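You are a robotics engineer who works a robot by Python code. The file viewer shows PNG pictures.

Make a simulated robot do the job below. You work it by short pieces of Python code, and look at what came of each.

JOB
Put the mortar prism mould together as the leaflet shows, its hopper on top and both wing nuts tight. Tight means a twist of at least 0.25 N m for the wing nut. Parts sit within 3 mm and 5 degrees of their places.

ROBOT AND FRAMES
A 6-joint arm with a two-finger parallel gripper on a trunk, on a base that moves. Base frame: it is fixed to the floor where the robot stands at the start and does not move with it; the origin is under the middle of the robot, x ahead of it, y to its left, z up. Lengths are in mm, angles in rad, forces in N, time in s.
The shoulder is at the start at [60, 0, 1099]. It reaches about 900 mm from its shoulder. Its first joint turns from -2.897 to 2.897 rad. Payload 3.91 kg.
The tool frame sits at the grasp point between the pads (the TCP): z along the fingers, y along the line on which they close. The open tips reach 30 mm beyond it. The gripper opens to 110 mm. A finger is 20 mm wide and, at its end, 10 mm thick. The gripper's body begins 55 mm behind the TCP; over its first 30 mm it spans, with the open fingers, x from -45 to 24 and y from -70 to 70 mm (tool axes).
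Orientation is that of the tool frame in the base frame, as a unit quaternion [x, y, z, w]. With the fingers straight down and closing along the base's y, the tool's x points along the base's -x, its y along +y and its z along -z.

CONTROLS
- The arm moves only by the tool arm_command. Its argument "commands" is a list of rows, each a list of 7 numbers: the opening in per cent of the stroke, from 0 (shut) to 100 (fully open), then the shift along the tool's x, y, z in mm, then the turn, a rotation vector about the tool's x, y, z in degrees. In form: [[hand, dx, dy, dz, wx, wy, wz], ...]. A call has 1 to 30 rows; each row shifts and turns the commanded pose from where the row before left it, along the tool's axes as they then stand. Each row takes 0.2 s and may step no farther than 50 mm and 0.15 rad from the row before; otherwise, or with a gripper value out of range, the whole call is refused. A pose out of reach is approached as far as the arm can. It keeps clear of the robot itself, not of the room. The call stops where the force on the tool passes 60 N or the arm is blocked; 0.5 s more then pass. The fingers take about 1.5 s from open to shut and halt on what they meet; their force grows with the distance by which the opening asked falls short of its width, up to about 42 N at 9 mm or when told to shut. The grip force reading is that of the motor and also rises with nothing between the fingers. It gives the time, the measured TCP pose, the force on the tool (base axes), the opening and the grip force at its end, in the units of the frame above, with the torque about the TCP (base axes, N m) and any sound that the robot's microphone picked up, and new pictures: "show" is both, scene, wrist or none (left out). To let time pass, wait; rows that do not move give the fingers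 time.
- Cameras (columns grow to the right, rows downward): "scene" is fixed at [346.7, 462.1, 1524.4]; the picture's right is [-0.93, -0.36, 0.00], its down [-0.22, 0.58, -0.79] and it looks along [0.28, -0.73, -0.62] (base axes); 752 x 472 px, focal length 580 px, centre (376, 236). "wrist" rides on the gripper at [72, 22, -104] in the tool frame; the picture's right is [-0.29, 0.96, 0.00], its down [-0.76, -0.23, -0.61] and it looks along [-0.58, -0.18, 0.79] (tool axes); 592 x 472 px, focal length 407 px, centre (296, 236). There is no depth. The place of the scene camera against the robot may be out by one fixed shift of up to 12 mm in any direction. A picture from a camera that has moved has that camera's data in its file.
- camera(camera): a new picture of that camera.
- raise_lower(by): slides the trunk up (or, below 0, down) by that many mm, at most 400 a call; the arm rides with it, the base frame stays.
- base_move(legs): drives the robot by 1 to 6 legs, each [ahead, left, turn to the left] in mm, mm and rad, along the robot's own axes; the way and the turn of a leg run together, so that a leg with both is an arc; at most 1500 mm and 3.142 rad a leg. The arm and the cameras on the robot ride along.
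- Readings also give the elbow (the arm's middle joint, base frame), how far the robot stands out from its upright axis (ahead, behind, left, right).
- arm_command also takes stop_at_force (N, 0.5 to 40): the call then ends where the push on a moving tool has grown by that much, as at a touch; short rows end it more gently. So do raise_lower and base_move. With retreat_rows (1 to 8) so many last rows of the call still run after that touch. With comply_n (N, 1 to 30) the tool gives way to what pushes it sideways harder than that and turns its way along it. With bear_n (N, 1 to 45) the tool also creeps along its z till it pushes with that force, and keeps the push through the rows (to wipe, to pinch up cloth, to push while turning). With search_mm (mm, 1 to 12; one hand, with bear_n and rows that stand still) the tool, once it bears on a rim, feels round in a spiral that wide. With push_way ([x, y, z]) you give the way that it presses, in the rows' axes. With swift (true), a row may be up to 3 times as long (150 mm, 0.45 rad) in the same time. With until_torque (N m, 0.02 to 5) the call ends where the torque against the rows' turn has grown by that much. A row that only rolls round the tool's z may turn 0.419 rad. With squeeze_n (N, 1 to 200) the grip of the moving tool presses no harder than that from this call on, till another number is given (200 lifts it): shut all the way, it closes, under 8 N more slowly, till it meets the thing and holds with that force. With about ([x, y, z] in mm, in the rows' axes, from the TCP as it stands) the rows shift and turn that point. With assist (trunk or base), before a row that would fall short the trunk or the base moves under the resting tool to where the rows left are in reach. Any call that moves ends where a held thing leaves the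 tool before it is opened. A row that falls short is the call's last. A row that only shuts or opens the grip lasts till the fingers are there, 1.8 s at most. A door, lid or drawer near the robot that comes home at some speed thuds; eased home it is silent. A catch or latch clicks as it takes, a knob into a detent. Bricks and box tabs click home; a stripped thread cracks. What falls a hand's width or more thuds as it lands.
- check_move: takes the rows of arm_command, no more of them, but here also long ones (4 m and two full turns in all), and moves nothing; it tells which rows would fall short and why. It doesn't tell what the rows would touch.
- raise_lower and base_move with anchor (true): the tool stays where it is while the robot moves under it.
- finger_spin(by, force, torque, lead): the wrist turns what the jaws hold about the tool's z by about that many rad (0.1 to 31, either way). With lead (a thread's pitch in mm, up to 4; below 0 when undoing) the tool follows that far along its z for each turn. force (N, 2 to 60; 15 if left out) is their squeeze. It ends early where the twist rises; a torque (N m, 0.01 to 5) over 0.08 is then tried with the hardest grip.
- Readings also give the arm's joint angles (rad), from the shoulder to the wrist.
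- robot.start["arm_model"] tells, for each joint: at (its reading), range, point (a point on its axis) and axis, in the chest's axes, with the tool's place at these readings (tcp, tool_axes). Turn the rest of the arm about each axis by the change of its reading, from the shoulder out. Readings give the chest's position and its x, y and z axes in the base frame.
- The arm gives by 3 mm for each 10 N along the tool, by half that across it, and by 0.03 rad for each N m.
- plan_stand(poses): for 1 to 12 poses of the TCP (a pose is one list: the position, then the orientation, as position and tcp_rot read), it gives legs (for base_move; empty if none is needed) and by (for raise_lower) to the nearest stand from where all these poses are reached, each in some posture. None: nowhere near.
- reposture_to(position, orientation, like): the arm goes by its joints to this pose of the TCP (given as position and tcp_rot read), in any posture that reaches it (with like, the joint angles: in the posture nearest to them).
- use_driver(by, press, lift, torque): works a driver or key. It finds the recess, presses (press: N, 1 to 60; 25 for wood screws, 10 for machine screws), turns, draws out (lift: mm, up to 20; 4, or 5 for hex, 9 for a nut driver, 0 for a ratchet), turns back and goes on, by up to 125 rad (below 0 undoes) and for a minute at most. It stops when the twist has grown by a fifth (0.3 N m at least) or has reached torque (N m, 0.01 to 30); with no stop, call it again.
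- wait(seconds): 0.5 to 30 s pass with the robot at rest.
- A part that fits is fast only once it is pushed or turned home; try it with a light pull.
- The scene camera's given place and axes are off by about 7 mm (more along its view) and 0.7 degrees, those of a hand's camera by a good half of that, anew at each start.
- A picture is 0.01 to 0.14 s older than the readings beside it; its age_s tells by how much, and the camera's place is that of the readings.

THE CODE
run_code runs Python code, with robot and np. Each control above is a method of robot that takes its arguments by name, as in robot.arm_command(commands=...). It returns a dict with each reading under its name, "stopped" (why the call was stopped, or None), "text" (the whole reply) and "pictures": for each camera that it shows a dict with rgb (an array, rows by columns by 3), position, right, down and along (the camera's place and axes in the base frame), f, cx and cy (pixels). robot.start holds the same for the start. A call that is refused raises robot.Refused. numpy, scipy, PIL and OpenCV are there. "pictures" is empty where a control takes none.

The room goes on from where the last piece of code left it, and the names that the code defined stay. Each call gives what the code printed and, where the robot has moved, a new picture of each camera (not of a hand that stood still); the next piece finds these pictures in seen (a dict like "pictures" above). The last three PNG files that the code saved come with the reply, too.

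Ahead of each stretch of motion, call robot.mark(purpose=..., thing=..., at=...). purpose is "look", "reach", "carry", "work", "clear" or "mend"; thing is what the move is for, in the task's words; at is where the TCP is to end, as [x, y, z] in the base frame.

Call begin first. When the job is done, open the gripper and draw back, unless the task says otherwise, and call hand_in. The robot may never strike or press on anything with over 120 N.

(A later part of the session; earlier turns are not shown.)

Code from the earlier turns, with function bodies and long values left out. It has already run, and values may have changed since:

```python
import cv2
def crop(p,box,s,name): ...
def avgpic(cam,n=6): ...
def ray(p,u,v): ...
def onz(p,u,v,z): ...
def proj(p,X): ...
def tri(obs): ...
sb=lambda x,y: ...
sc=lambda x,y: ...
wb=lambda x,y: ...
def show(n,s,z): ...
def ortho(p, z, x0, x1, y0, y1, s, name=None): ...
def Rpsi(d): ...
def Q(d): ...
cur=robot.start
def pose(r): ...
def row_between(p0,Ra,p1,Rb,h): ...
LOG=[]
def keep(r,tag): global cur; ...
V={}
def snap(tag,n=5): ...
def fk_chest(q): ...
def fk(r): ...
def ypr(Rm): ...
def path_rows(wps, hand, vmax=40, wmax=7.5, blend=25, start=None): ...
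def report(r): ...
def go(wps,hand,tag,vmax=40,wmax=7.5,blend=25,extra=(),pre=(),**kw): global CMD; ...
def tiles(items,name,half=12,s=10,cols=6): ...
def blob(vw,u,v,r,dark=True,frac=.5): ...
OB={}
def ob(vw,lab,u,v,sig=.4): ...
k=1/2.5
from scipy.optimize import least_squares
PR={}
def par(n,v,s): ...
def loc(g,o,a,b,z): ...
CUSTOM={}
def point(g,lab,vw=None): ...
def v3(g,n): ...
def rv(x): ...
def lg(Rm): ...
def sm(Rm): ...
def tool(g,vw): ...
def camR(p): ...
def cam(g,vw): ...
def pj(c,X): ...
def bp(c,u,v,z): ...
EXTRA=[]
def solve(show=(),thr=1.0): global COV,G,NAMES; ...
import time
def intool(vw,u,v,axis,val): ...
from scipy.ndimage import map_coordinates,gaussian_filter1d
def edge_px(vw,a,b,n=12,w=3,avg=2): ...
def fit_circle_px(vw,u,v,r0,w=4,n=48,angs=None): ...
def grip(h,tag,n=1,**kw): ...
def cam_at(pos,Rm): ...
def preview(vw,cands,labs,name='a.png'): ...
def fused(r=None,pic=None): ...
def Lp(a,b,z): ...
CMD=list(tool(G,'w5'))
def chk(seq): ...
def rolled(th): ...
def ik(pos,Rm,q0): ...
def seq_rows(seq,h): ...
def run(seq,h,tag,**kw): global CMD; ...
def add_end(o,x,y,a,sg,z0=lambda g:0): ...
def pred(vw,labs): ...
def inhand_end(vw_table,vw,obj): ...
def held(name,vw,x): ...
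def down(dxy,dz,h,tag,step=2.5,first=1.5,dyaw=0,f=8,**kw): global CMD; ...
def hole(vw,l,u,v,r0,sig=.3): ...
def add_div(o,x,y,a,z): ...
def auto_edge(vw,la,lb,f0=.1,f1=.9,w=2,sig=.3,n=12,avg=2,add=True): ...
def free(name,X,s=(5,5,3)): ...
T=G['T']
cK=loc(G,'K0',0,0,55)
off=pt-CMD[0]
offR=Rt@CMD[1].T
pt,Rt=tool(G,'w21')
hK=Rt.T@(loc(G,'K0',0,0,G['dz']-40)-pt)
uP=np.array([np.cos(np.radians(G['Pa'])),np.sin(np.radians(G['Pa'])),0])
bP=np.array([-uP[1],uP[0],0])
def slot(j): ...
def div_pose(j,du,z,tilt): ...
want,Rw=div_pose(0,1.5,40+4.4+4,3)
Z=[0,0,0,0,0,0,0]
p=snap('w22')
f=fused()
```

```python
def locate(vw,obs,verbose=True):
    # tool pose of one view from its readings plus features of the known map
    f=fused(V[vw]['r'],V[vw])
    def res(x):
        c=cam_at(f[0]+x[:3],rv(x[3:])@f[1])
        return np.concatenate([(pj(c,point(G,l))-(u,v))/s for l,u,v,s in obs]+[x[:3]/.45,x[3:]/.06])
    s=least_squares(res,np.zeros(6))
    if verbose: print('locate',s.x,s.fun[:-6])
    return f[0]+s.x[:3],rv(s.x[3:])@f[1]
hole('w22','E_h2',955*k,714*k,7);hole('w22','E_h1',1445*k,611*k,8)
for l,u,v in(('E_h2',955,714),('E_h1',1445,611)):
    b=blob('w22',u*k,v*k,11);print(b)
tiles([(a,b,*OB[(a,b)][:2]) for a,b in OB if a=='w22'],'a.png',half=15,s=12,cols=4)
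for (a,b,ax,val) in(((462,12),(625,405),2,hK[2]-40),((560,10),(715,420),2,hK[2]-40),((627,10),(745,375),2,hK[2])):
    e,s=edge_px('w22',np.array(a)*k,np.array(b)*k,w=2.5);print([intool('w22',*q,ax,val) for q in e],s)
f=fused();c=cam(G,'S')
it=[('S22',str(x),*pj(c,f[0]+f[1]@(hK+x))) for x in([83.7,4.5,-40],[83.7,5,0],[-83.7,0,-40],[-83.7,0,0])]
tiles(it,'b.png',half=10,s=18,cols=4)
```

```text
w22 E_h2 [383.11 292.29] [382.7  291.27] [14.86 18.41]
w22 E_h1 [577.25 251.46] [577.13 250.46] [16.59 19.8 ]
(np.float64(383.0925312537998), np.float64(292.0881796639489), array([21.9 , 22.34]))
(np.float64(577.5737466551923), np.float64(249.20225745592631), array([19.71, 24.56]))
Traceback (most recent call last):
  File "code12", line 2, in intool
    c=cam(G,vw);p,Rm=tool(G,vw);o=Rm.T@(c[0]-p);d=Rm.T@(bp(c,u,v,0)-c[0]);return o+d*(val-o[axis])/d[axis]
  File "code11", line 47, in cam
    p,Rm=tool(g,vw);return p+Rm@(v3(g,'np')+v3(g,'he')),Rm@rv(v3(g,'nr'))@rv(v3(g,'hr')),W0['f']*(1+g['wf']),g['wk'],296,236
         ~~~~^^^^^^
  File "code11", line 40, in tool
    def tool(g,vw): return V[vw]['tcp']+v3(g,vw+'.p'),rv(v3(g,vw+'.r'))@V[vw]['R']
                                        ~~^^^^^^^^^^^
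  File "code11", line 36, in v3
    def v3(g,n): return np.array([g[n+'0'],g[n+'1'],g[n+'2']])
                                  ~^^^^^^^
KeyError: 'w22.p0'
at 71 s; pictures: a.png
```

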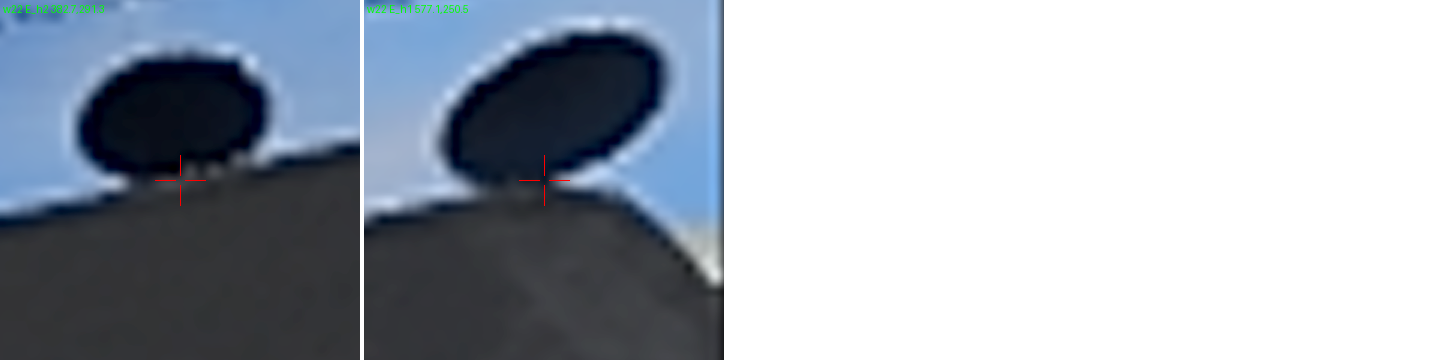

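```python
def vcam(vw): return cam(G,vw) if (vw[0]=='S' or vw+'.p0' in G) else cam_at(*fused(V[vw]['r'],V[vw]))
def intool(vw,u,v,axis,val):
    c=cam_at(np.zeros(3),np.eye(3));o=c[0];d=bp(c,u,v,100)-o;return o+d*(val-o[axis])/d[axis]
def rim(vw,lab,rad,w=6,add=True,sig=.3,X=None,angs=None,pol=0):
    c=vcam(vw);X=point(G,lab,vw) if X is None else X;a=np.linspace(0,2*np.pi,48,endpoint=False) if angs is None else np.radians(angs)
    ring=lambda a:pj(c,X+rad*np.c_[np.cos(a),np.sin(a),0*a]);P_=ring(a);t=ring(a+.01)-ring(a-.01);n=np.c_[t[:,1],-t[:,0]];n/=np.linalg.norm(n,axis=1)[:,None]
    c0=pj(c,X);n*=np.sign(((P_-c0)*n).sum(1))[:,None]
    im=cv2.GaussianBlur(V[vw]['rgb'].astype(np.float32).mean(2),(0,0),.6)
    ok=np.ones(len(a),bool) if vw[0]=='S' else (P_[:,1]<369-P_[:,0]*.2045-4)
    sam=lambda q:map_coordinates(im,[q[...,1]-.5,q[...,0]-.5],order=1,mode='nearest')
    best=np.zeros(3)
    for ww,st,dr in((w,.5,(-1,-.5,0,.5,1)),(.6,.1,(-.4,-.2,0,.2,.4))):
        g_=np.arange(-ww,ww+1e-6,st);C=np.array([(x,y,r) for x in g_ for y in g_ for r in dr])+best
        q=P_[ok][None]+C[:,None,:2]+C[:,None,2:]*n[ok][None];d=sam(q+.7*n[ok])-sam(q-.7*n[ok]);sc_=(np.sqrt(np.abs(d)) if pol==0 else np.sign(d)*pol*np.sqrt(np.abs(d))).mean(1);best=C[np.argmax(sc_)]
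    if add: ob(vw,lab,*(c0+best[:2]),sig)
    print(vw,lab,'px',c0+best[:2],'shift',best,'score',round(sc_.max(),1),ok.sum());return (lab,*(c0+best[:2]),sig)
rim('w22','E_h2',4.6,pol=1);rim('w22','E_h1',4.6,pol=1)
for (a,b,ax,val) in(((462,12),(625,405),2,hK[2]-40),((560,10),(715,420),2,hK[2]-40),((627,10),(745,375),2,hK[2])):
    e,s=edge_px('w22',np.array(a)*k,np.array(b)*k,w=2.5);print([intool('w22',*q,ax,val) for q in e],s)
t=time.time();solve(show=('w22','E','D'),thr=1.8);print(time.time()-t)
f=tool(G,'w22');c=cam(G,'S')
it=[('S22',str(x),*pj(c,f[0]+f[1]@(hK+x))) for x in([83.7,4.5,-40],[83.7,5,0],[-83.7,0,-40],[-83.7,0,0])]
tiles(it,'b.png',half=10,s=18,cols=4)
def div_err(j,f):
    c,a,_=slot(j);out=[]
    for x in(83.7,0,-83.7):
        d=f[0]+f[1]@(hK+[x,0,0])-c;out.append([d@uP,d@bP,d[2]])
    print('right end / middle / left end (u,b,z):',np.array(out).round(2).tolist());return np.array(out)
div_err(0,f)
for u,v in((1036,668),(1092,657),(1287,613),(1347,601)): X=bp(cam(G,'w22'),u*k,v*k,T+52)-loc(G,'E',0,0,52);print(X@bP,X@uP)
for u,v in((999,540),(1045,529),(1221,487),(1269,474)): X=bp(cam(G,'w22'),u*k,v*k,T+12)-loc(G,'E',0,0,52);print(X@bP,X@uP)
```

```text
w22 E_h2 px [382.12 286.21] shift [ 0.1 -0.5 -0.3] score 9.7 25
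w22 E_h1 px [577.96 244.5 ] shift [ 0.5 -0.7 -0.5] score 10.0 29
[array([66.09, -4.33,  7.09]), array([23.19, -4.31,  7.09])] 0.09154680067675802
[array([63.5 ,  4.14,  7.09]), array([18.09,  4.7 ,  7.09])] 0.2877405303300404
[array([57.74,  4.7 , 47.09]), array([ 4.55,  4.81, 47.09])] 0.05540870256669366
chi2 249.5 dof 514
Dx=598.37±0.28, Dy=-353.11±0.28, Da=-14.79±0.17, Ex=645.80±0.29, Ey=-172.15±0.33, Ea=-14.72±0.18, w22.p0=1.02±0.30, w22.r0=-0.05±0.06, w22.p1=-0.54±0.40, w22.r1=0.00±0.06, w22.p2=-0.50±0.33, w22.r2=0.12±0.06
7.938048839569092
right end / middle / left end (u,b,z): [[-83.62, 2.47, 43.98], [-0.03, 2.15, 48.22], [83.56, 1.83, 52.46]]
-31.188116422678917 -9.290258778346393
-19.54886407439277 -8.93417609023269
19.344593501802343 -9.384561703452711
30.79733134161483 -9.079591588023064
-30.402977019066242 -12.879766195256526
-19.47763122174766 -12.83129760134137
20.720709263673747 -12.627605410326938
31.25510713070056 -13.02005588546775
at 71 s; pictures: b.png
```

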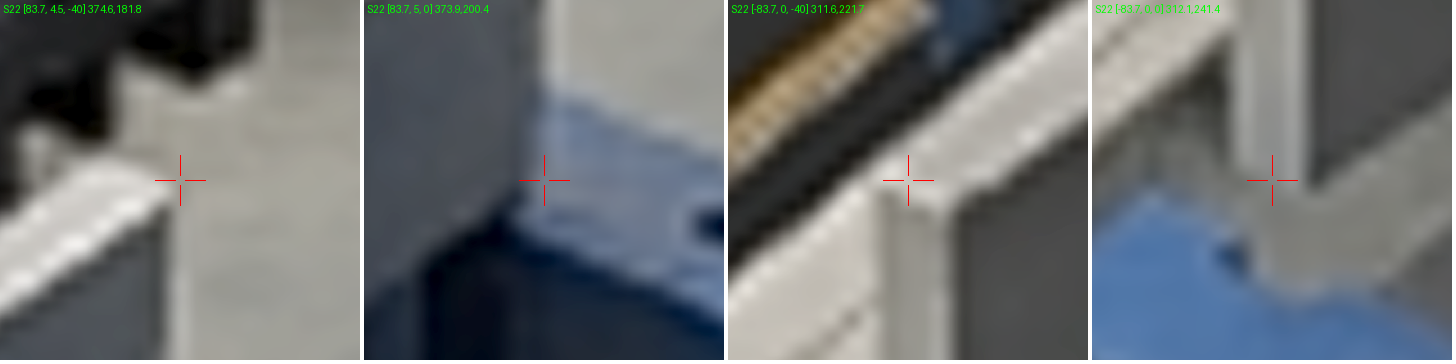

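```python
for j,a in enumerate([75,25,-25,-75]):
    for s_,n in((-1,'n'),(1,'f')):
        for tb,z in(('t',37),('b',2)):
            CUSTOM[f'Eg{j}{n}{tb}']=(lambda a,s_,z:lambda g,vw:loc(g,'E',a+s_*5.4,-13,g['bz']+z))(a,s_,z)
def loc_div(tag):
    p=snap(tag,3);c=vcam(tag);obs=[]
    for l in('E_h1','E_h2'):
        u,v=pj(c,point(G,l))
        if 15<u<585 and not 185<u<370 and v<369-u*.2045-2: obs.append(rim(tag,l,4.6,w=4,pol=1,add=False))
    return locate(tag,obs)
def step_to(j,f,du,z,tilt,tag):
    want,Rw=div_pose(j,du,z,tilt);off=f[0]-CMD[0];offR=f[1]@CMD[1].T
    go([(want-off,offR.T@Rw)],0,tag,vmax=4,wmax=1.5)
def insert(j,f,tag):
    global CMD
    off=f[0]-CMD[0];offR=f[1]@CMD[1].T;seq=[]
    for du,z,tl in[(1.5,45,3),(1.5,43,3),(1.2,41,3),(.2,40,3),(-.3,39,2.2),(-.3,38,1.3),(-.2,36.5,.5),(0,34,0)]+[(0,z,0) for z in(30,25.5,21,16.5,12,8,4.5,2,0,-2)]:
        a,b=div_pose(j,du,z,tl);seq.append((a-off,offR.T@b))
    r=run(seq,0,tag,stop_at_force=12);f=fused()
    if r['stopped']: CMD=list(f)
    return div_err(j,f)
step_to(0,f,1.5,46.3,3,'K0_adj')
f=loc_div('w23');e=div_err(0,f)
if np.abs(e[:,1]).max()<.9 and -.2<e[1,0]<3.2: e=insert(0,f,'K0_in')
```

```text
K0_adj t 71.4 p [696.3, -282.9, 964.4] q [-0.612, 0.791, 0.015, 0.021] F [0.5, -0.1, -5.2] M [-0.01, -0.01, 0.04] open 9.3 g 42.2 stop None
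   cmd [ 696.94 -281.91  965.12] [75.64 -0.67  3.02] | meas-cmd [-0.64 -0.99 -0.72] [75.48 -0.85  2.83] | fk-cmd [-0.4  -0.24 -0.36] [75.48 -0.89  2.75] chest [104.0, -232.2, 1098.7]
w23 cam in tool [  72.1    21.58 -103.7 ] [-25.73 -34.59 102.59]
w23 E_h2 px [388.13 285.33] shift [-0.4 -0.4 -0.6] score 9.8 23
locate [-0.09  0.17  0.16  0.01  0.    0.  ] [0.14 0.14]
right end / middle / left end (u,b,z): [[-81.68, -2.25, 42.17], [1.91, -1.89, 46.39], [85.5, -1.53, 50.62]]
at 71 s; pictures: scene, wrist
```

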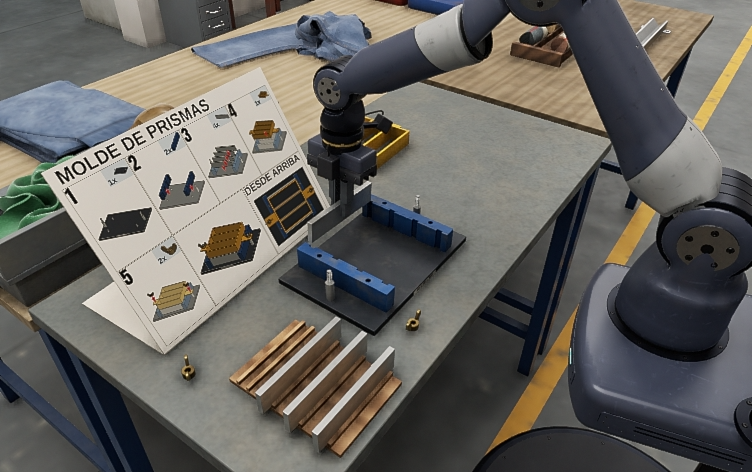

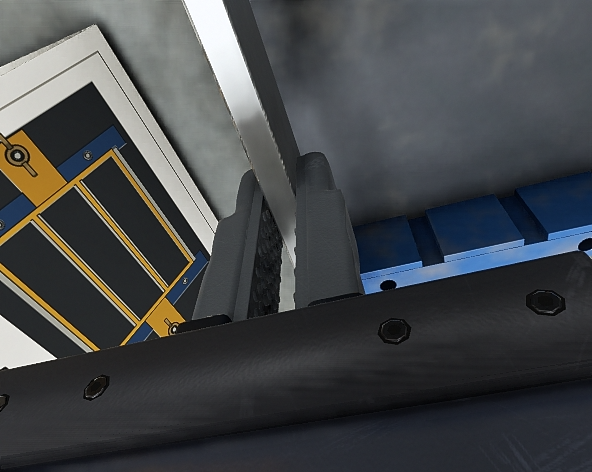

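```python
step_to(0,f,1.5,45.5,3,'K0_adj2')
f=loc_div('w24');e=div_err(0,f)
if np.abs(e[:,1]).max()<1.0 and -.2<e[1,0]<3.2: e=insert(0,f,'K0_in')
for t_,r in LOG[-4:]:
    q,_=ik(*r['cmd'],r['joint angles']);print(t_,1000*(np.array(r['joint angles'])-q))
```

```text
K0_adj2 t 72.2 p [693.9, -282.3, 963.6] q [-0.611, 0.791, 0.018, 0.021] F [0.0, 0.2, -5.8] M [-0.01, -0.02, 0.02] open 9.3 g 42.0 stop None
   cmd [ 695.06 -281.93  964.22] [75.49 -0.61  3.15] | meas-cmd [-1.16 -0.37 -0.62] [75.39 -0.64  3.1 ] | fk-cmd [-0.96 -0.81 -0.2 ] [75.45 -0.56  3.14] chest [104.0, -232.2, 1098.7]
w24 cam in tool [  72.57   19.97 -104.01] [-25.94 -34.72 102.44]
w24 E_h1 px [580.58 244.96] shift [-1.9  0.2 -0.5] score 10.2 27
w24 E_h2 px [383.52 286.49] shift [-1.2 -0.1 -0.5] score 9.9 23
locate [-0.59  0.01  0.3   0.01  0.01  0.03] [ 0.41 -0.29 -0.03  0.28]
right end / middle / left end (u,b,z): [[-82.06, 0.32, 41.24], [1.51, 0.66, 45.92], [85.08, 1.0, 50.6]]
K0_in t 76.1 p [695.6, -280.7, 917.7] q [-0.612, 0.791, -0.001, 0.002] F [-1.2, 1.4, 0.2] M [0.42, 0.0, 0.14] open 9.3 g 42.0 stop None
   cmd [ 695.79 -280.96  916.38] [75.32 -0.03 -0.01] | meas-cmd [-0.19  0.26  1.32] [75.46 -0.25  0.05] | fk-cmd [-1.26  0.22  2.23] [75.26 -0.15  0.03] chest [103.7, -232.2, 1098.8]
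right end / middle / left end (u,b,z): [[-83.0, -0.54, -0.14], [0.7, -0.38, -0.03], [84.4, -0.21, 0.08]]
K0_carry [-0.43 -7.02  0.   14.7  -2.61 -9.59  5.86]
K0_adj [-1.07 -3.53  0.    6.92 -4.7  -8.16  5.93]
K0_adj2 [ 1.71 -2.28  0.    4.29 -0.18 -1.17 -1.01]
K0_in [ 0.2  -7.58  0.    7.01  1.22 -1.48  0.21]
at 76 s; pictures: scene, wrist
```

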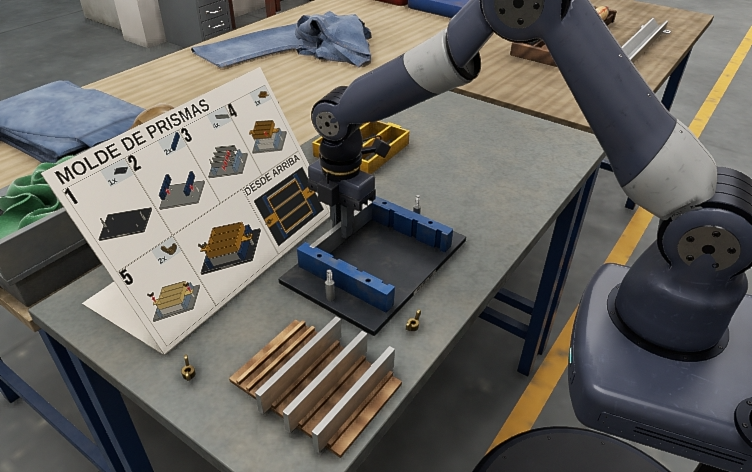

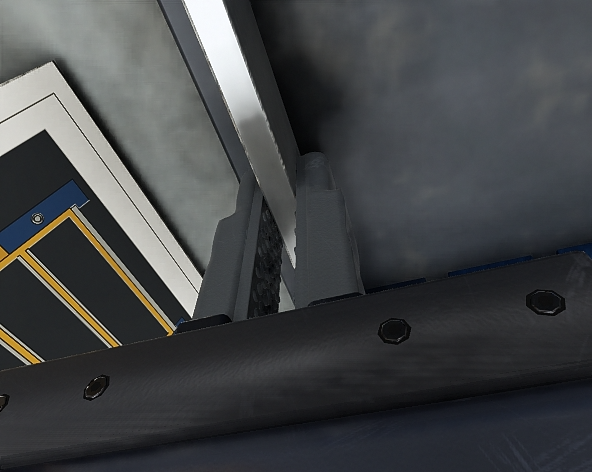

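```python
_pr=path_rows
def soft(rows,parts=(.55,.3,.15)):
    l=rows[-1];return rows[:-1]+[[l[0]]+[x*s for x in l[1:]] for s in parts]
def path_rows(*a,**kw):
    rows,end=_pr(*a,**kw);return soft(rows),end
BIAS=np.array([-.8,0,-.6])
ORD=['first','second','third','fourth']
def fetch(j):
    global hK
    o=f'K{j}';cK=loc(G,o,0,0,55)
    robot.mark(purpose='clear',thing=ORD[j-1]+' divider',at=list(map(float,CMD[0]+[0,0,52])))
    grip(21,o+'_rel')
    robot.mark(purpose='reach',thing=ORD[j]+' divider',at=list(map(float,cK)))
    go([(CMD[0]+[0,0,55],CMD[1]),(cK-BIAS+[0,0,55],G[o+'a']),(cK-BIAS,G[o+'a'])],21,o+'_down',vmax=30,blend=28)
    tag='g'+o;p=snap(tag,3);f=fused();print(f[1].T@(cK-f[0]),ypr(f[1]));crop(p,(0,0,592,400),2.5,'a.png')
    V['S'+tag]=avgpic('scene',5);crop(V['S'+tag],(270,170,470,320),7,'b.png')
fetch(1)
```

```text
K1_rel t 77.5 p [695.9, -280.8, 918.0] q [-0.612, 0.791, -0.001, 0.001] F [-0.5, 0.4, -0.4] M [0.01, 0.0, 0.02] open 22.8 g 0.0 stop None
   cmd [ 695.79 -280.96  916.38] [75.32 -0.03 -0.01] | meas-cmd [0.11 0.16 1.62] [75.46 -0.16 -0.02] | fk-cmd [-0.35  0.13  2.2 ] [75.26 -0.15  0.03] chest [103.7, -232.2, 1098.8]
K1_down t 81.2 p [631.3, 6.9, 913.8] q [-0.612, 0.791, -0.001, 0.001] F [0.4, 0.1, 0.1] M [0.0, -0.06, -0.01] open 22.8 g 0.1 stop None
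   cmd [631.99   7.52 914.51] [75.49  0.   -0.  ] | meas-cmd [-0.69 -0.62 -0.71] [75.46 -0.16 -0.02] | fk-cmd [-1.11  0.01 -0.57] [75.34 -0.12 -0.1 ] chest [103.3, -231.5, 1099.1]
gK1 cam in tool [  72.29   21.65 -103.59] [-25.77 -34.79 102.71]
[-0.67  0.18 -0.37] [75.37 -0.14 -0.05]
at 81 s; pictures: scene, wrist, a.png, b.png
```

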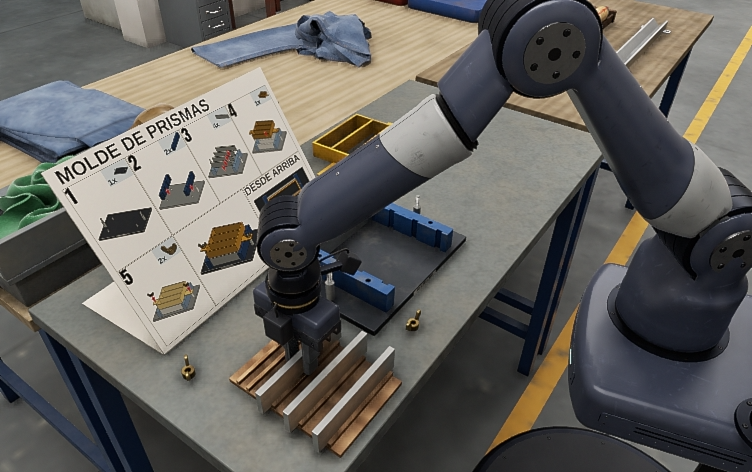

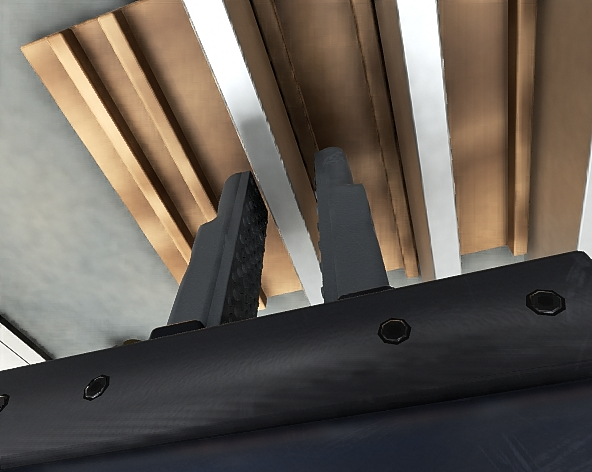

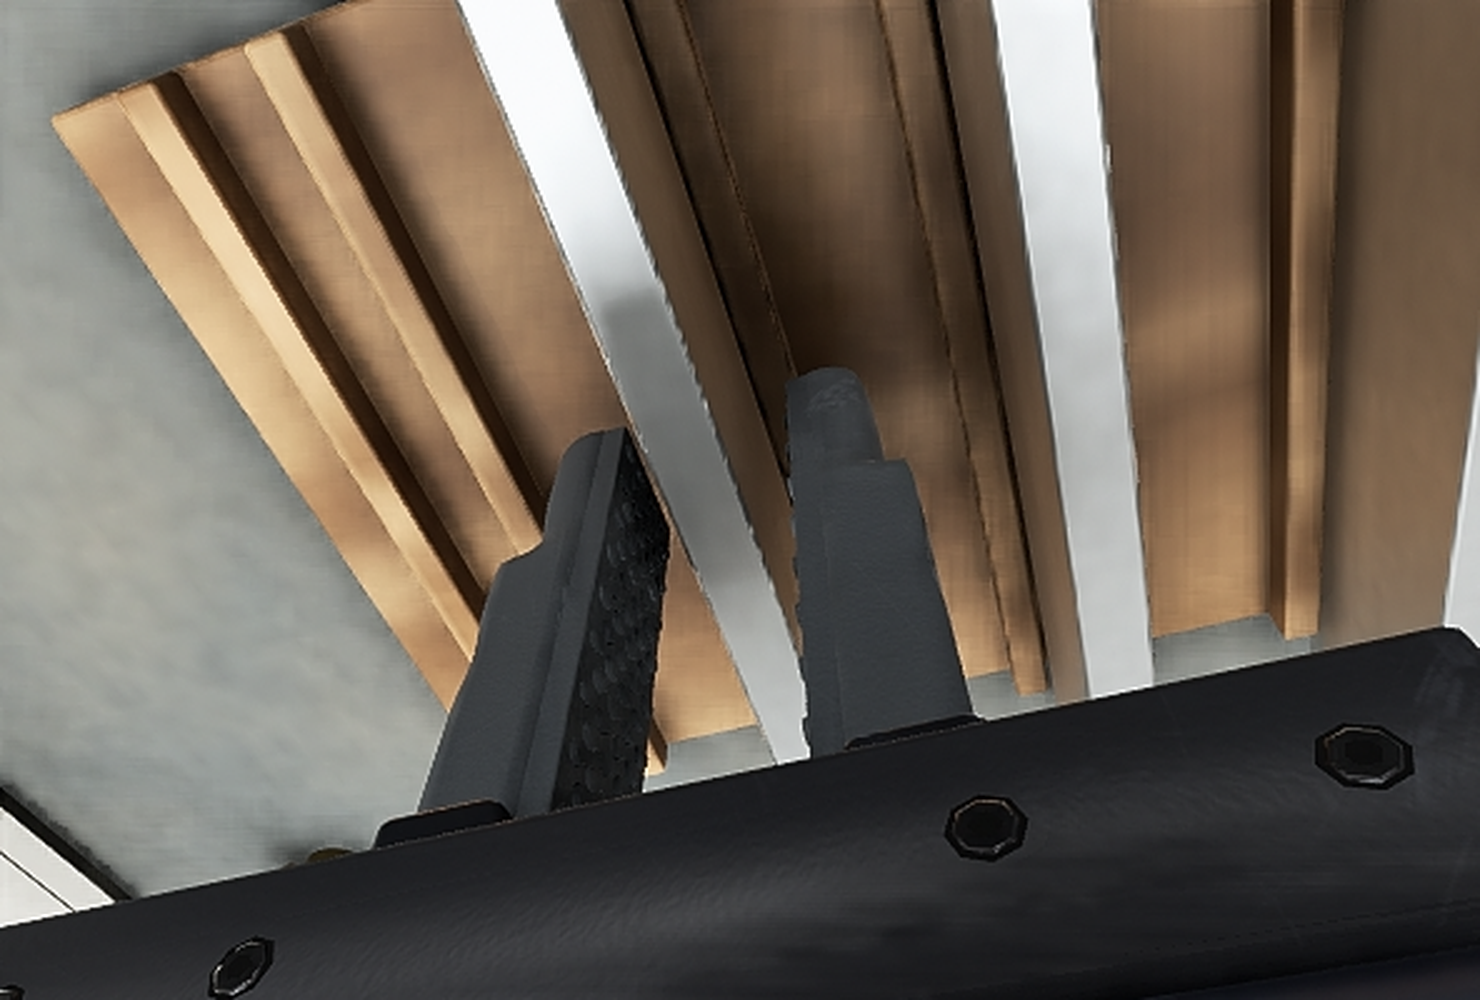

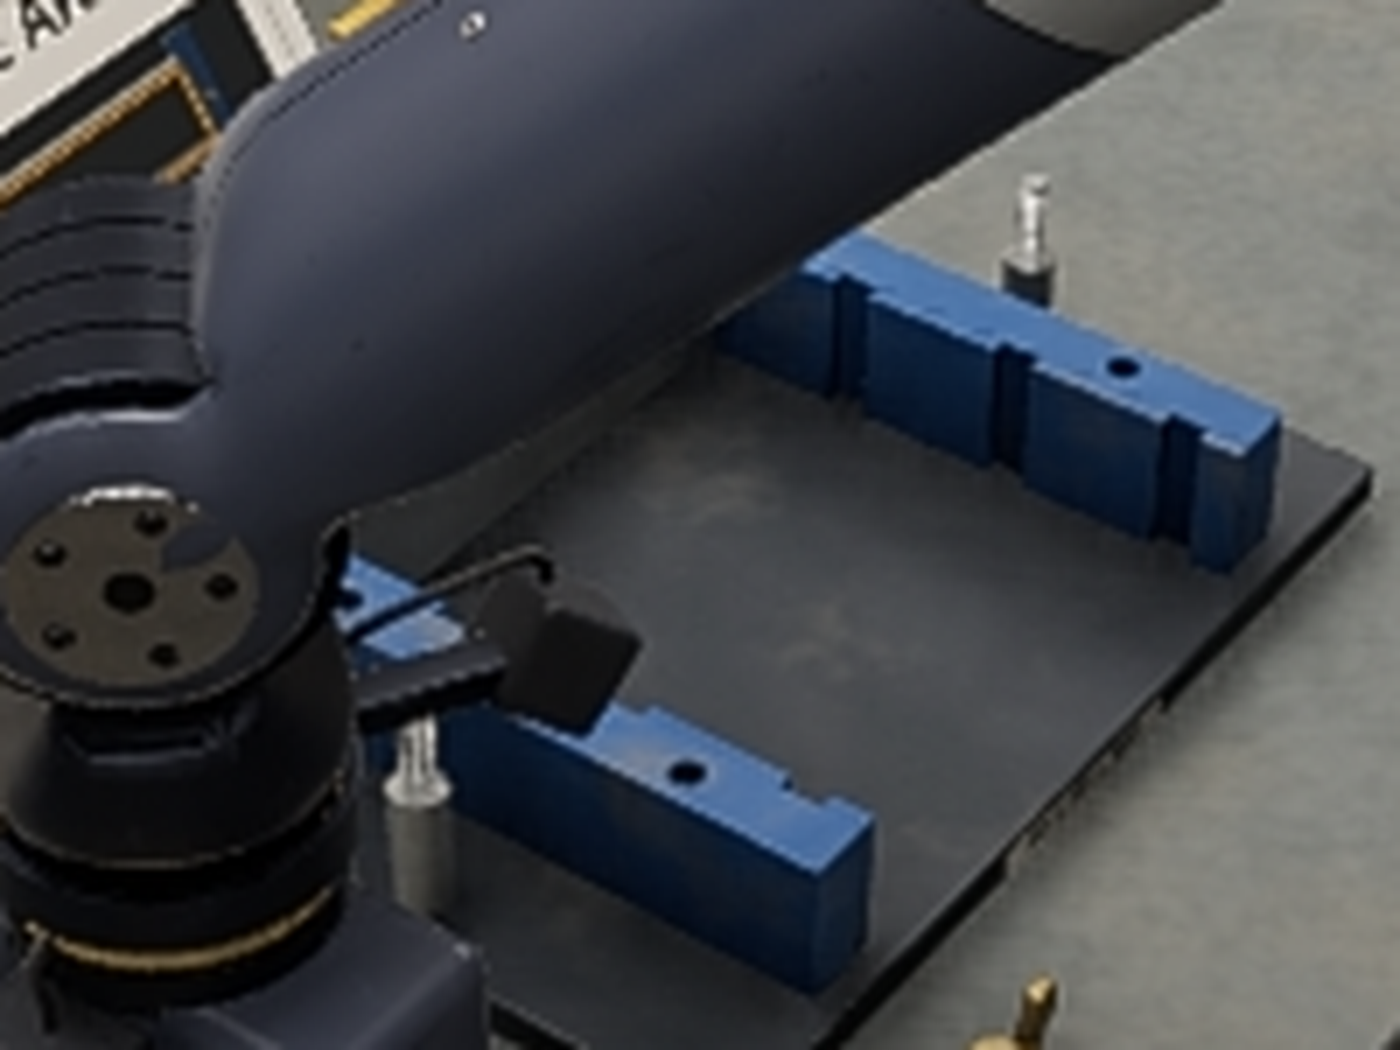

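```python
def rack_x(vw):
    e,s=edge_px(vw,(1160*k,635*k),(1255*k,614*k),w=4);return np.mean([intool(vw,*q,2,47)[0] for q in e])
def carry(j,f):
    global hK
    o=f'K{j}';hK=f[1].T@(loc(G,o,0,0,G['dz']-40)-f[0]);print('in hand',hK);hK[1]=0
    want,Rw=div_pose(j,1.5,47.5,3)
    robot.mark(purpose='carry',thing=ORD[j]+' divider',at=list(map(float,div_pose(j,0,0,0)[0])))
    go([(CMD[0]+[0,0,76],CMD[1]),(want-BIAS+uP*22+[0,0,19],Rw),(want-BIAS,Rw)],0,o+'_carry',vmax=22,blend=25,pre=[Z,Z])
    assert 8.5<cur['opening']<10.5 and not cur['stopped']
    f=loc_div('c'+o);e=div_err(j,f)
    for (a,b,val) in(((462,12),(625,405),hK[2]-40),((627,10),(745,375),hK[2])):
        ee,s=edge_px('c'+o,np.array(a)*k,np.array(b)*k,w=3.5);print([intool(0,*q,2,val) for q in ee],s)
    return f,e
print(rack_x('w21'),rack_x('gK1'))
f=locate('gK1',[('rk1',50*k,119*k,.7)])
f,e=carry(1,f)
if np.abs(e[:,1]).max()<1.0 and -.2<e[1,0]<3.2: e=insert(1,f,'K1_in')
```

```text
-69.04952321579412 -70.16921172395148
locate [ 0.04 -0.12  0.04 -0.   -0.   -0.  ] [-0.11 -0.05]
in hand [-0.79  0.37 46.96]
K1_carry t 86.3 p [646.2, -270.9, 966.2] q [-0.611, 0.791, 0.016, 0.021] F [0.0, -0.5, -5.6] M [-0.01, 0.02, -0.05] open 9.7 g 42.6 stop None
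   cmd [ 646.62 -270.69  965.91] [75.34 -0.76  2.9 ] | meas-cmd [-0.42 -0.21  0.29] [75.39 -0.78  2.92] | fk-cmd [-1.18 -0.05 -0.57] [75.44 -0.89  2.81] chest [103.2, -231.6, 1098.4]
cK1 cam in tool [  73.01   21.27 -102.5 ] [-25.7  -34.67 102.51]
cK1 E_h1 px [479.25 266.96] shift [-0.9  0.1 -0.5] score 10.3 23
locate [-0.36  0.06  0.08  0.    0.01  0.01] [ 0.26 -0.04]
right end / middle / left end (u,b,z): [[-82.71, -0.39, 43.22], [0.88, -0.11, 47.55], [84.46, 0.18, 51.88]]
[array([66.08, -4.81,  6.96]), array([23.18, -4.86,  6.96])] 0.881192374002405
[array([57.75,  4.71, 46.96]), array([ 4.61,  4.81, 46.96])] 0.034717754180281384
K1_in t 90.1 p [645.5, -269.9, 917.3] q [-0.611, 0.792, 0.0, -0.001] F [-1.8, -0.6, -1.2] M [0.35, -0.07, 0.05] open 9.7 g 41.8 stop None
   cmd [ 646.95 -269.17  916.46] [75.22  0.04  0.05] | meas-cmd [-1.45 -0.73  0.84] [75.3   0.09 -0.07] | fk-cmd [-1.92  0.5   1.4 ] [75.27  0.08 -0.04] chest [103.0, -231.6, 1098.5]
right end / middle / left end (u,b,z): [[-83.8, 0.46, -0.68], [-0.1, 0.56, -0.76], [83.6, 0.66, -0.84]]
at 90 s; pictures: scene, wrist
```

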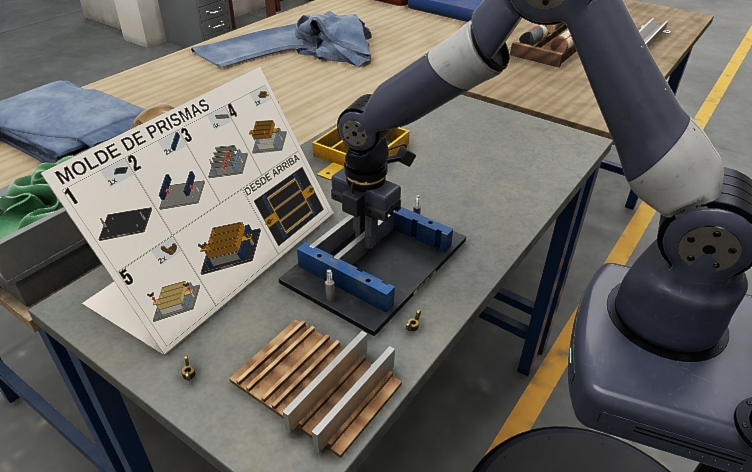

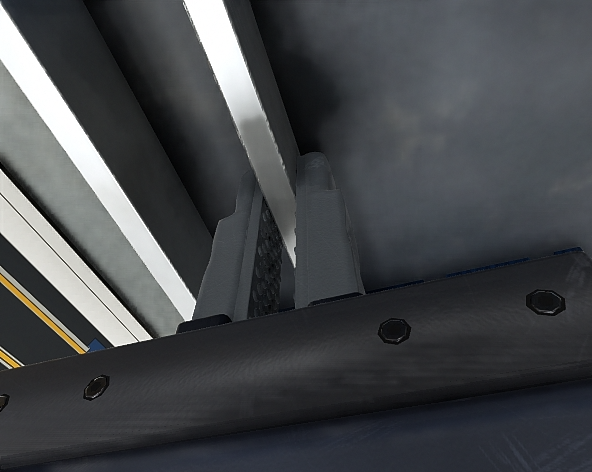

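```python
fetch(2)
f=fused();d=f[1].T@(loc(G,'K2',0,0,55)-f[0]);rx=rack_x('gK2')+69.2;print(d,rx)
assert abs(d[1])<2 and abs(d[0]-rx)<1.5
f=(f[0]+f[1][:,0]*(d[0]-rx)*.5,f[1])
f,e=carry(2,f)
if np.abs(e[:,1]).max()<1.1 and -.2<e[1,0]<3.2: e=insert(2,f,'K2_in')
```

```text
K2_rel t 91.1 p [645.7, -270.0, 917.8] q [-0.611, 0.792, 0.0, -0.001] F [-0.3, 1.2, 0.8] M [-0.02, -0.02, 0.01] open 23.5 g 0.0 stop None
   cmd [ 646.95 -269.17  916.46] [75.22  0.04  0.05] | meas-cmd [-1.25 -0.83  1.34] [75.3   0.09 -0.07] | fk-cmd [-2.09  0.51  1.64] [75.38  0.2  -0.03] chest [103.0, -231.6, 1098.5]
K2_down t 94.7 p [583.8, 19.7, 913.3] q [-0.611, 0.792, 0.0, -0.002] F [0.2, 0.7, 0.3] M [0.0, -0.03, 0.04] open 23.5 g 0.1 stop None
   cmd [585.67  19.66 914.51] [75.48  0.   -0.  ] | meas-cmd [-1.87  0.04 -1.21] [75.3   0.18 -0.14] | fk-cmd [-1.31  0.29 -0.57] [75.31  0.11 -0.03] chest [102.8, -232.1, 1098.7]
gK2 cam in tool [  72.53   20.08 -103.92] [-25.91 -34.77 102.48]
[-0.35 -0.34 -0.59] [75.33  0.16 -0.07]
[-0.35 -0.34 -0.59] -0.671888646628716
in hand [-0.6  -0.45 46.71]
K2_carry t 99.9 p [597.9, -257.9, 965.5] q [-0.613, 0.79, 0.017, 0.02] F [0.7, 0.3, -4.8] M [-0.02, -0.01, 0.0] open 9.4 g 42.3 stop None
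   cmd [ 598.32 -257.76  965.66] [75.34 -0.76  2.9 ] | meas-cmd [-0.42 -0.14 -0.16] [75.64 -0.62  2.94] | fk-cmd [-1.23  0.81  0.05] [75.55 -0.5   2.81] chest [103.9, -231.9, 1098.9]
cK2 cam in tool [  72.65   21.84 -104.1 ] [-25.66 -34.6  102.7 ]
cK2 E_h1 px [383.66 285.99] shift [-0.6 -0.2 -0.5] score 9.7 25
locate [-0.21  0.16  0.11  0.01  0.    0.01] [0.21 0.07]
right end / middle / left end (u,b,z): [[-82.36, -0.18, 43.71], [1.23, 0.31, 47.94], [84.82, 0.8, 52.17]]
[array([66.11, -4.29,  6.71]), array([23.25, -5.18,  6.71])] 0.5261324123405755
[array([57.78,  4.66, 46.71]), array([ 4.73,  4.77, 46.71])] 0.06605929619539239
K2_in t 103.9 p [596.7, -258.6, 916.7] q [-0.61, 0.793, -0.001, 0.001] F [-0.1, 1.1, -0.9] M [-0.03, 0.06, 0.05] open 9.4 g 42.1 stop None
   cmd [ 598.74 -256.7   915.81] [75.07 -0.22  0.05] | meas-cmd [-2.04 -1.9   0.89] [75.14 -0.16 -0.02] | fk-cmd [-1.19  0.52  1.51] [75.32 -0.22  0.06] chest [103.8, -232.0, 1099.0]
right end / middle / left end (u,b,z): [[-84.84, -0.22, -0.84], [-1.14, -0.24, -0.69], [82.56, -0.27, -0.54]]
at 104 s; pictures: scene, wrist, a.png, b.png
```

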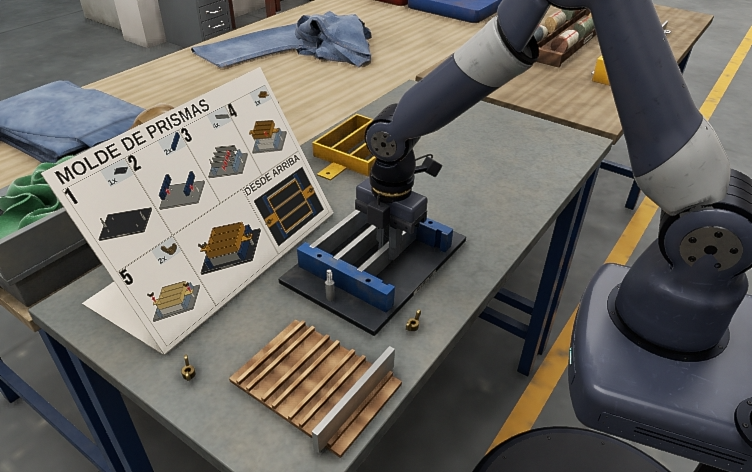

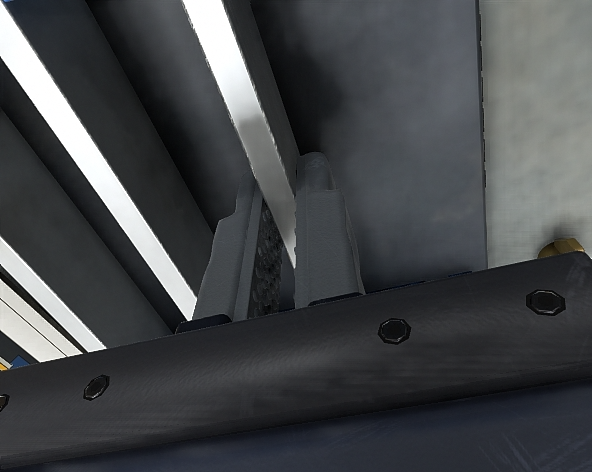

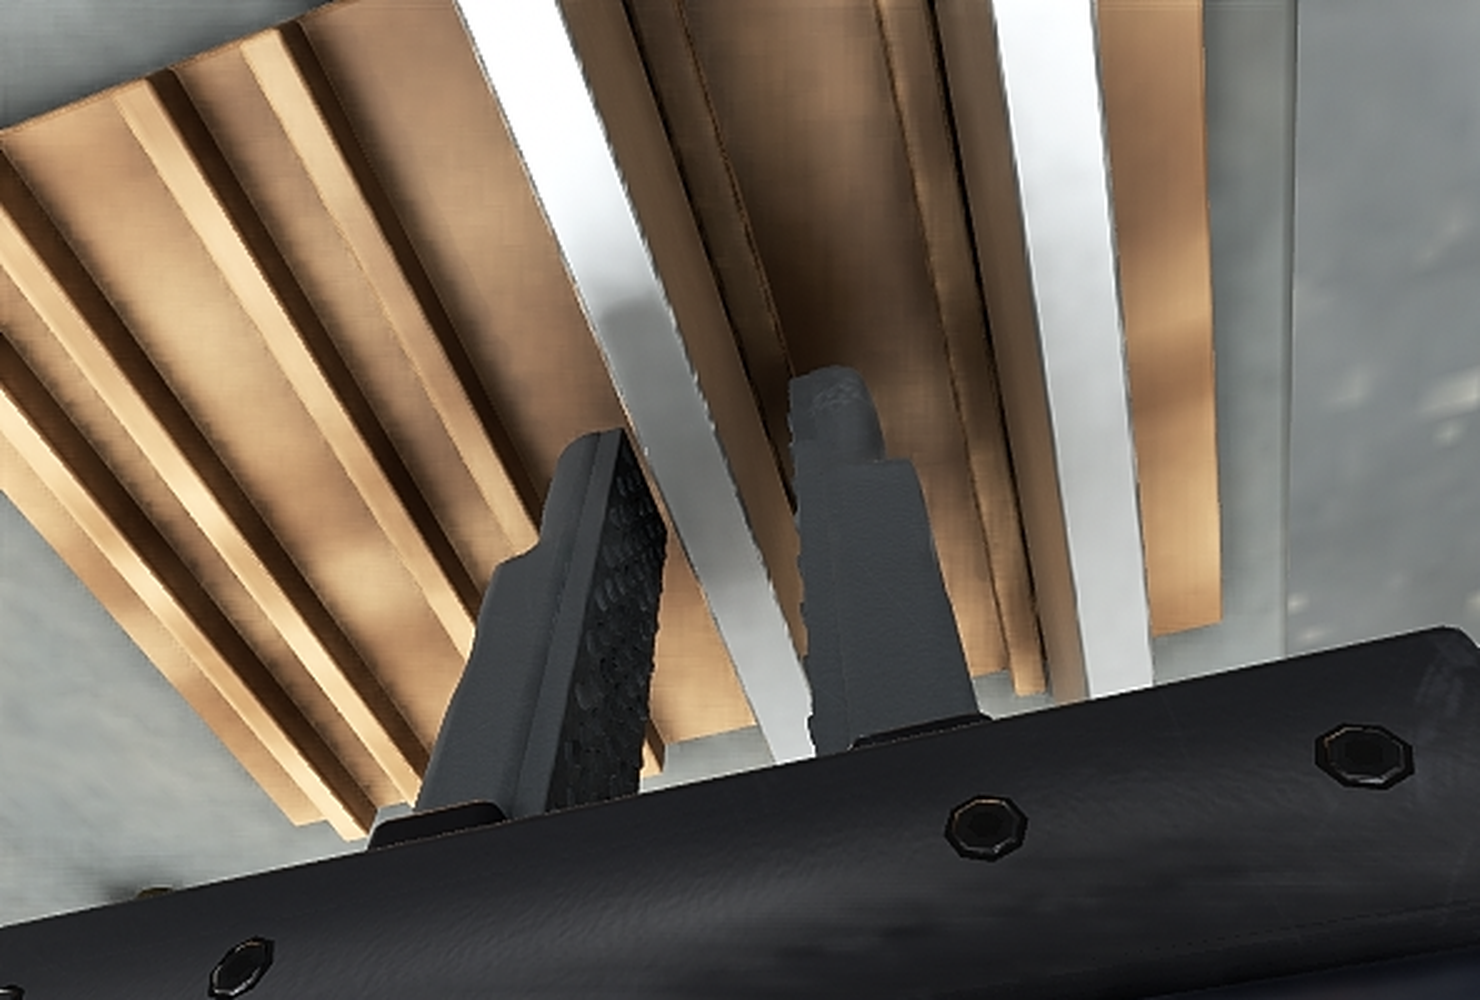

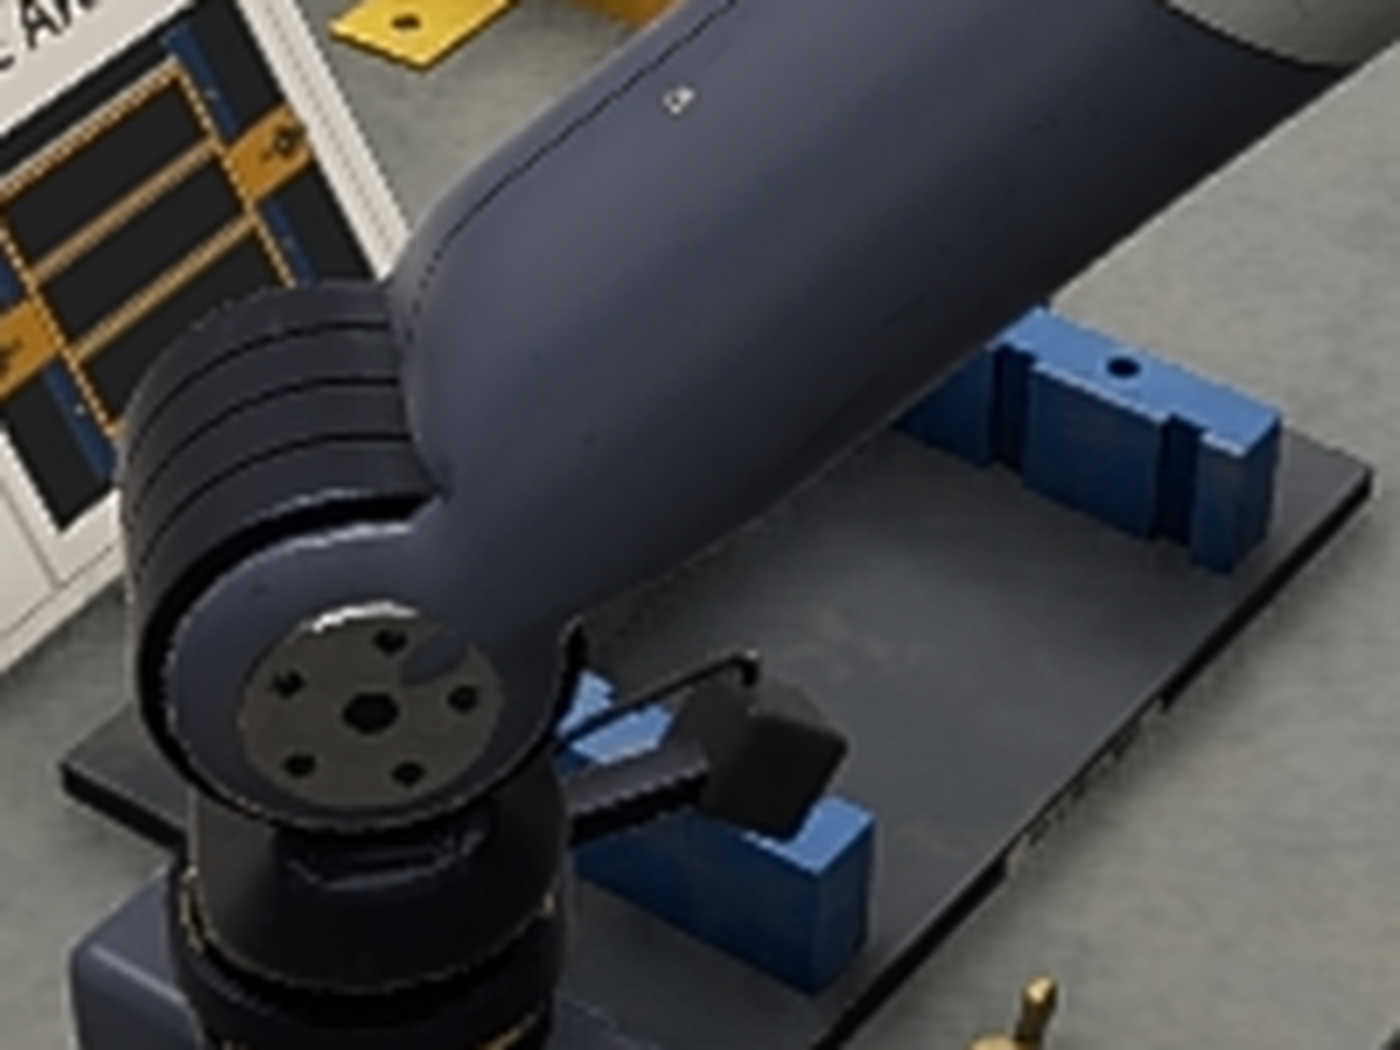

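```python
def rack_x(vw):
    e,s=edge_px(vw,(680*k,741*k),(742*k,728*k),w=4);return np.mean([intool(vw,*q,2,47)[0] for q in e])
fetch(3)
f=fused();d=f[1].T@(loc(G,'K3',0,0,55)-f[0]);rx=rack_x('gK3')-(rack_x('gK2')+rack_x('gK1'))/2-.8;print(d,rx)
assert abs(d[1])<2 and abs(d[0]-rx)<1.5
f=(f[0]+f[1][:,0]*(d[0]-rx)*.5,f[1])
f,e=carry(3,f)
crop(V['cK3'],(0,0,592,400),2.5,'a.png')
if np.abs(e[:,1]).max()<1.1 and -.2<e[1,0]<3.2: e=insert(3,f,'K3_in')
crop(avgpic('scene',4),(270,170,470,340),7,'b.png')
```

```text
K3_rel t 104.5 p [596.9, -257.8, 915.8] q [-0.61, 0.793, 0.0, 0.001] F [0.1, 0.2, -0.4] M [0.03, 0.01, -0.02] open 23.7 g 0.1 stop None
   cmd [ 598.74 -256.7   915.81] [75.07 -0.22  0.05] | meas-cmd [-1.84 -1.1  -0.01] [75.14 -0.09  0.07] | fk-cmd [-0.39  0.55  0.52] [75.32 -0.27  0.05] chest [103.8, -231.9, 1098.9]
K3_down t 108.2 p [537.1, 32.3, 914.1] q [-0.613, 0.79, -0.002, -0.001] F [-0.3, -0.1, -0.7] M [0.01, 0.0, 0.03] open 23.7 g 0.0 stop None
   cmd [539.22  31.86 914.51] [75.44  0.   -0.  ] | meas-cmd [-2.12  0.44 -0.41] [75.62 -0.05 -0.25] | fk-cmd [-1.36 -1.02 -0.58] [75.61 -0.11 -0.34] chest [103.8, -232.3, 1098.6]
gK3 cam in tool [  73.5    20.29 -105.24] [-25.71 -34.79 102.45]
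[-0.81 -0.6   0.54] [75.65 -0.1  -0.3 ]
[-0.81 -0.6   0.54] -0.5547128605274054
in hand [-0.9  -0.46 47.83]
K3_carry t 113.3 p [548.7, -245.3, 966.1] q [-0.611, 0.791, 0.013, 0.02] F [-0.7, 0.6, -5.1] M [0.0, 0.0, -0.01] open 9.4 g 42.2 stop None
   cmd [ 549.88 -245.37  966.77] [75.34 -0.76  2.9 ] | meas-cmd [-1.18  0.07 -0.67] [75.39 -0.9   2.58] | fk-cmd [-1.35 -0.36  0.89] [75.27 -0.79  2.69] chest [103.1, -231.6, 1098.6]
cK3 cam in tool [  72.82   19.82 -104.96] [-25.9  -34.73 102.57]
cK3 E_h2 px [145.79 335.09] shift [ 0.8 -0.3 -0.2] score 10.1 23
locate [ 0.28 -0.18  0.18  0.   -0.01 -0.01] [-0.3  0.1]
right end / middle / left end (u,b,z): [[-82.87, -0.89, 44.14], [0.74, -0.74, 48.2], [84.34, -0.59, 52.25]]
[array([66.05, -4.42,  7.83]), array([22.79, -5.14,  7.83])] 0.5330644483485912
[array([57.67,  4.71, 47.83]), array([ 4.22,  4.72, 47.83])] 0.10374682290751454
K3_in t 117.3 p [548.6, -243.4, 917.6] q [-0.61, 0.792, 0.0, -0.001] F [0.5, 0.3, -3.2] M [-0.22, 0.0, -0.05] open 9.4 g 41.8 stop None
   cmd [ 549.69 -243.69  916.67] [75.32  0.09  0.26] | meas-cmd [-1.09  0.29  0.93] [75.21  0.09 -0.07] | fk-cmd [-1.7   0.87  0.99] [75.46  0.14 -0.16] chest [103.1, -231.4, 1098.7]
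right end / middle / left end (u,b,z): [[-83.7, 0.48, -0.84], [0.0, 0.64, -1.08], [83.7, 0.8, -1.32]]
at 117 s; pictures: scene, wrist, a.png, b.png
```

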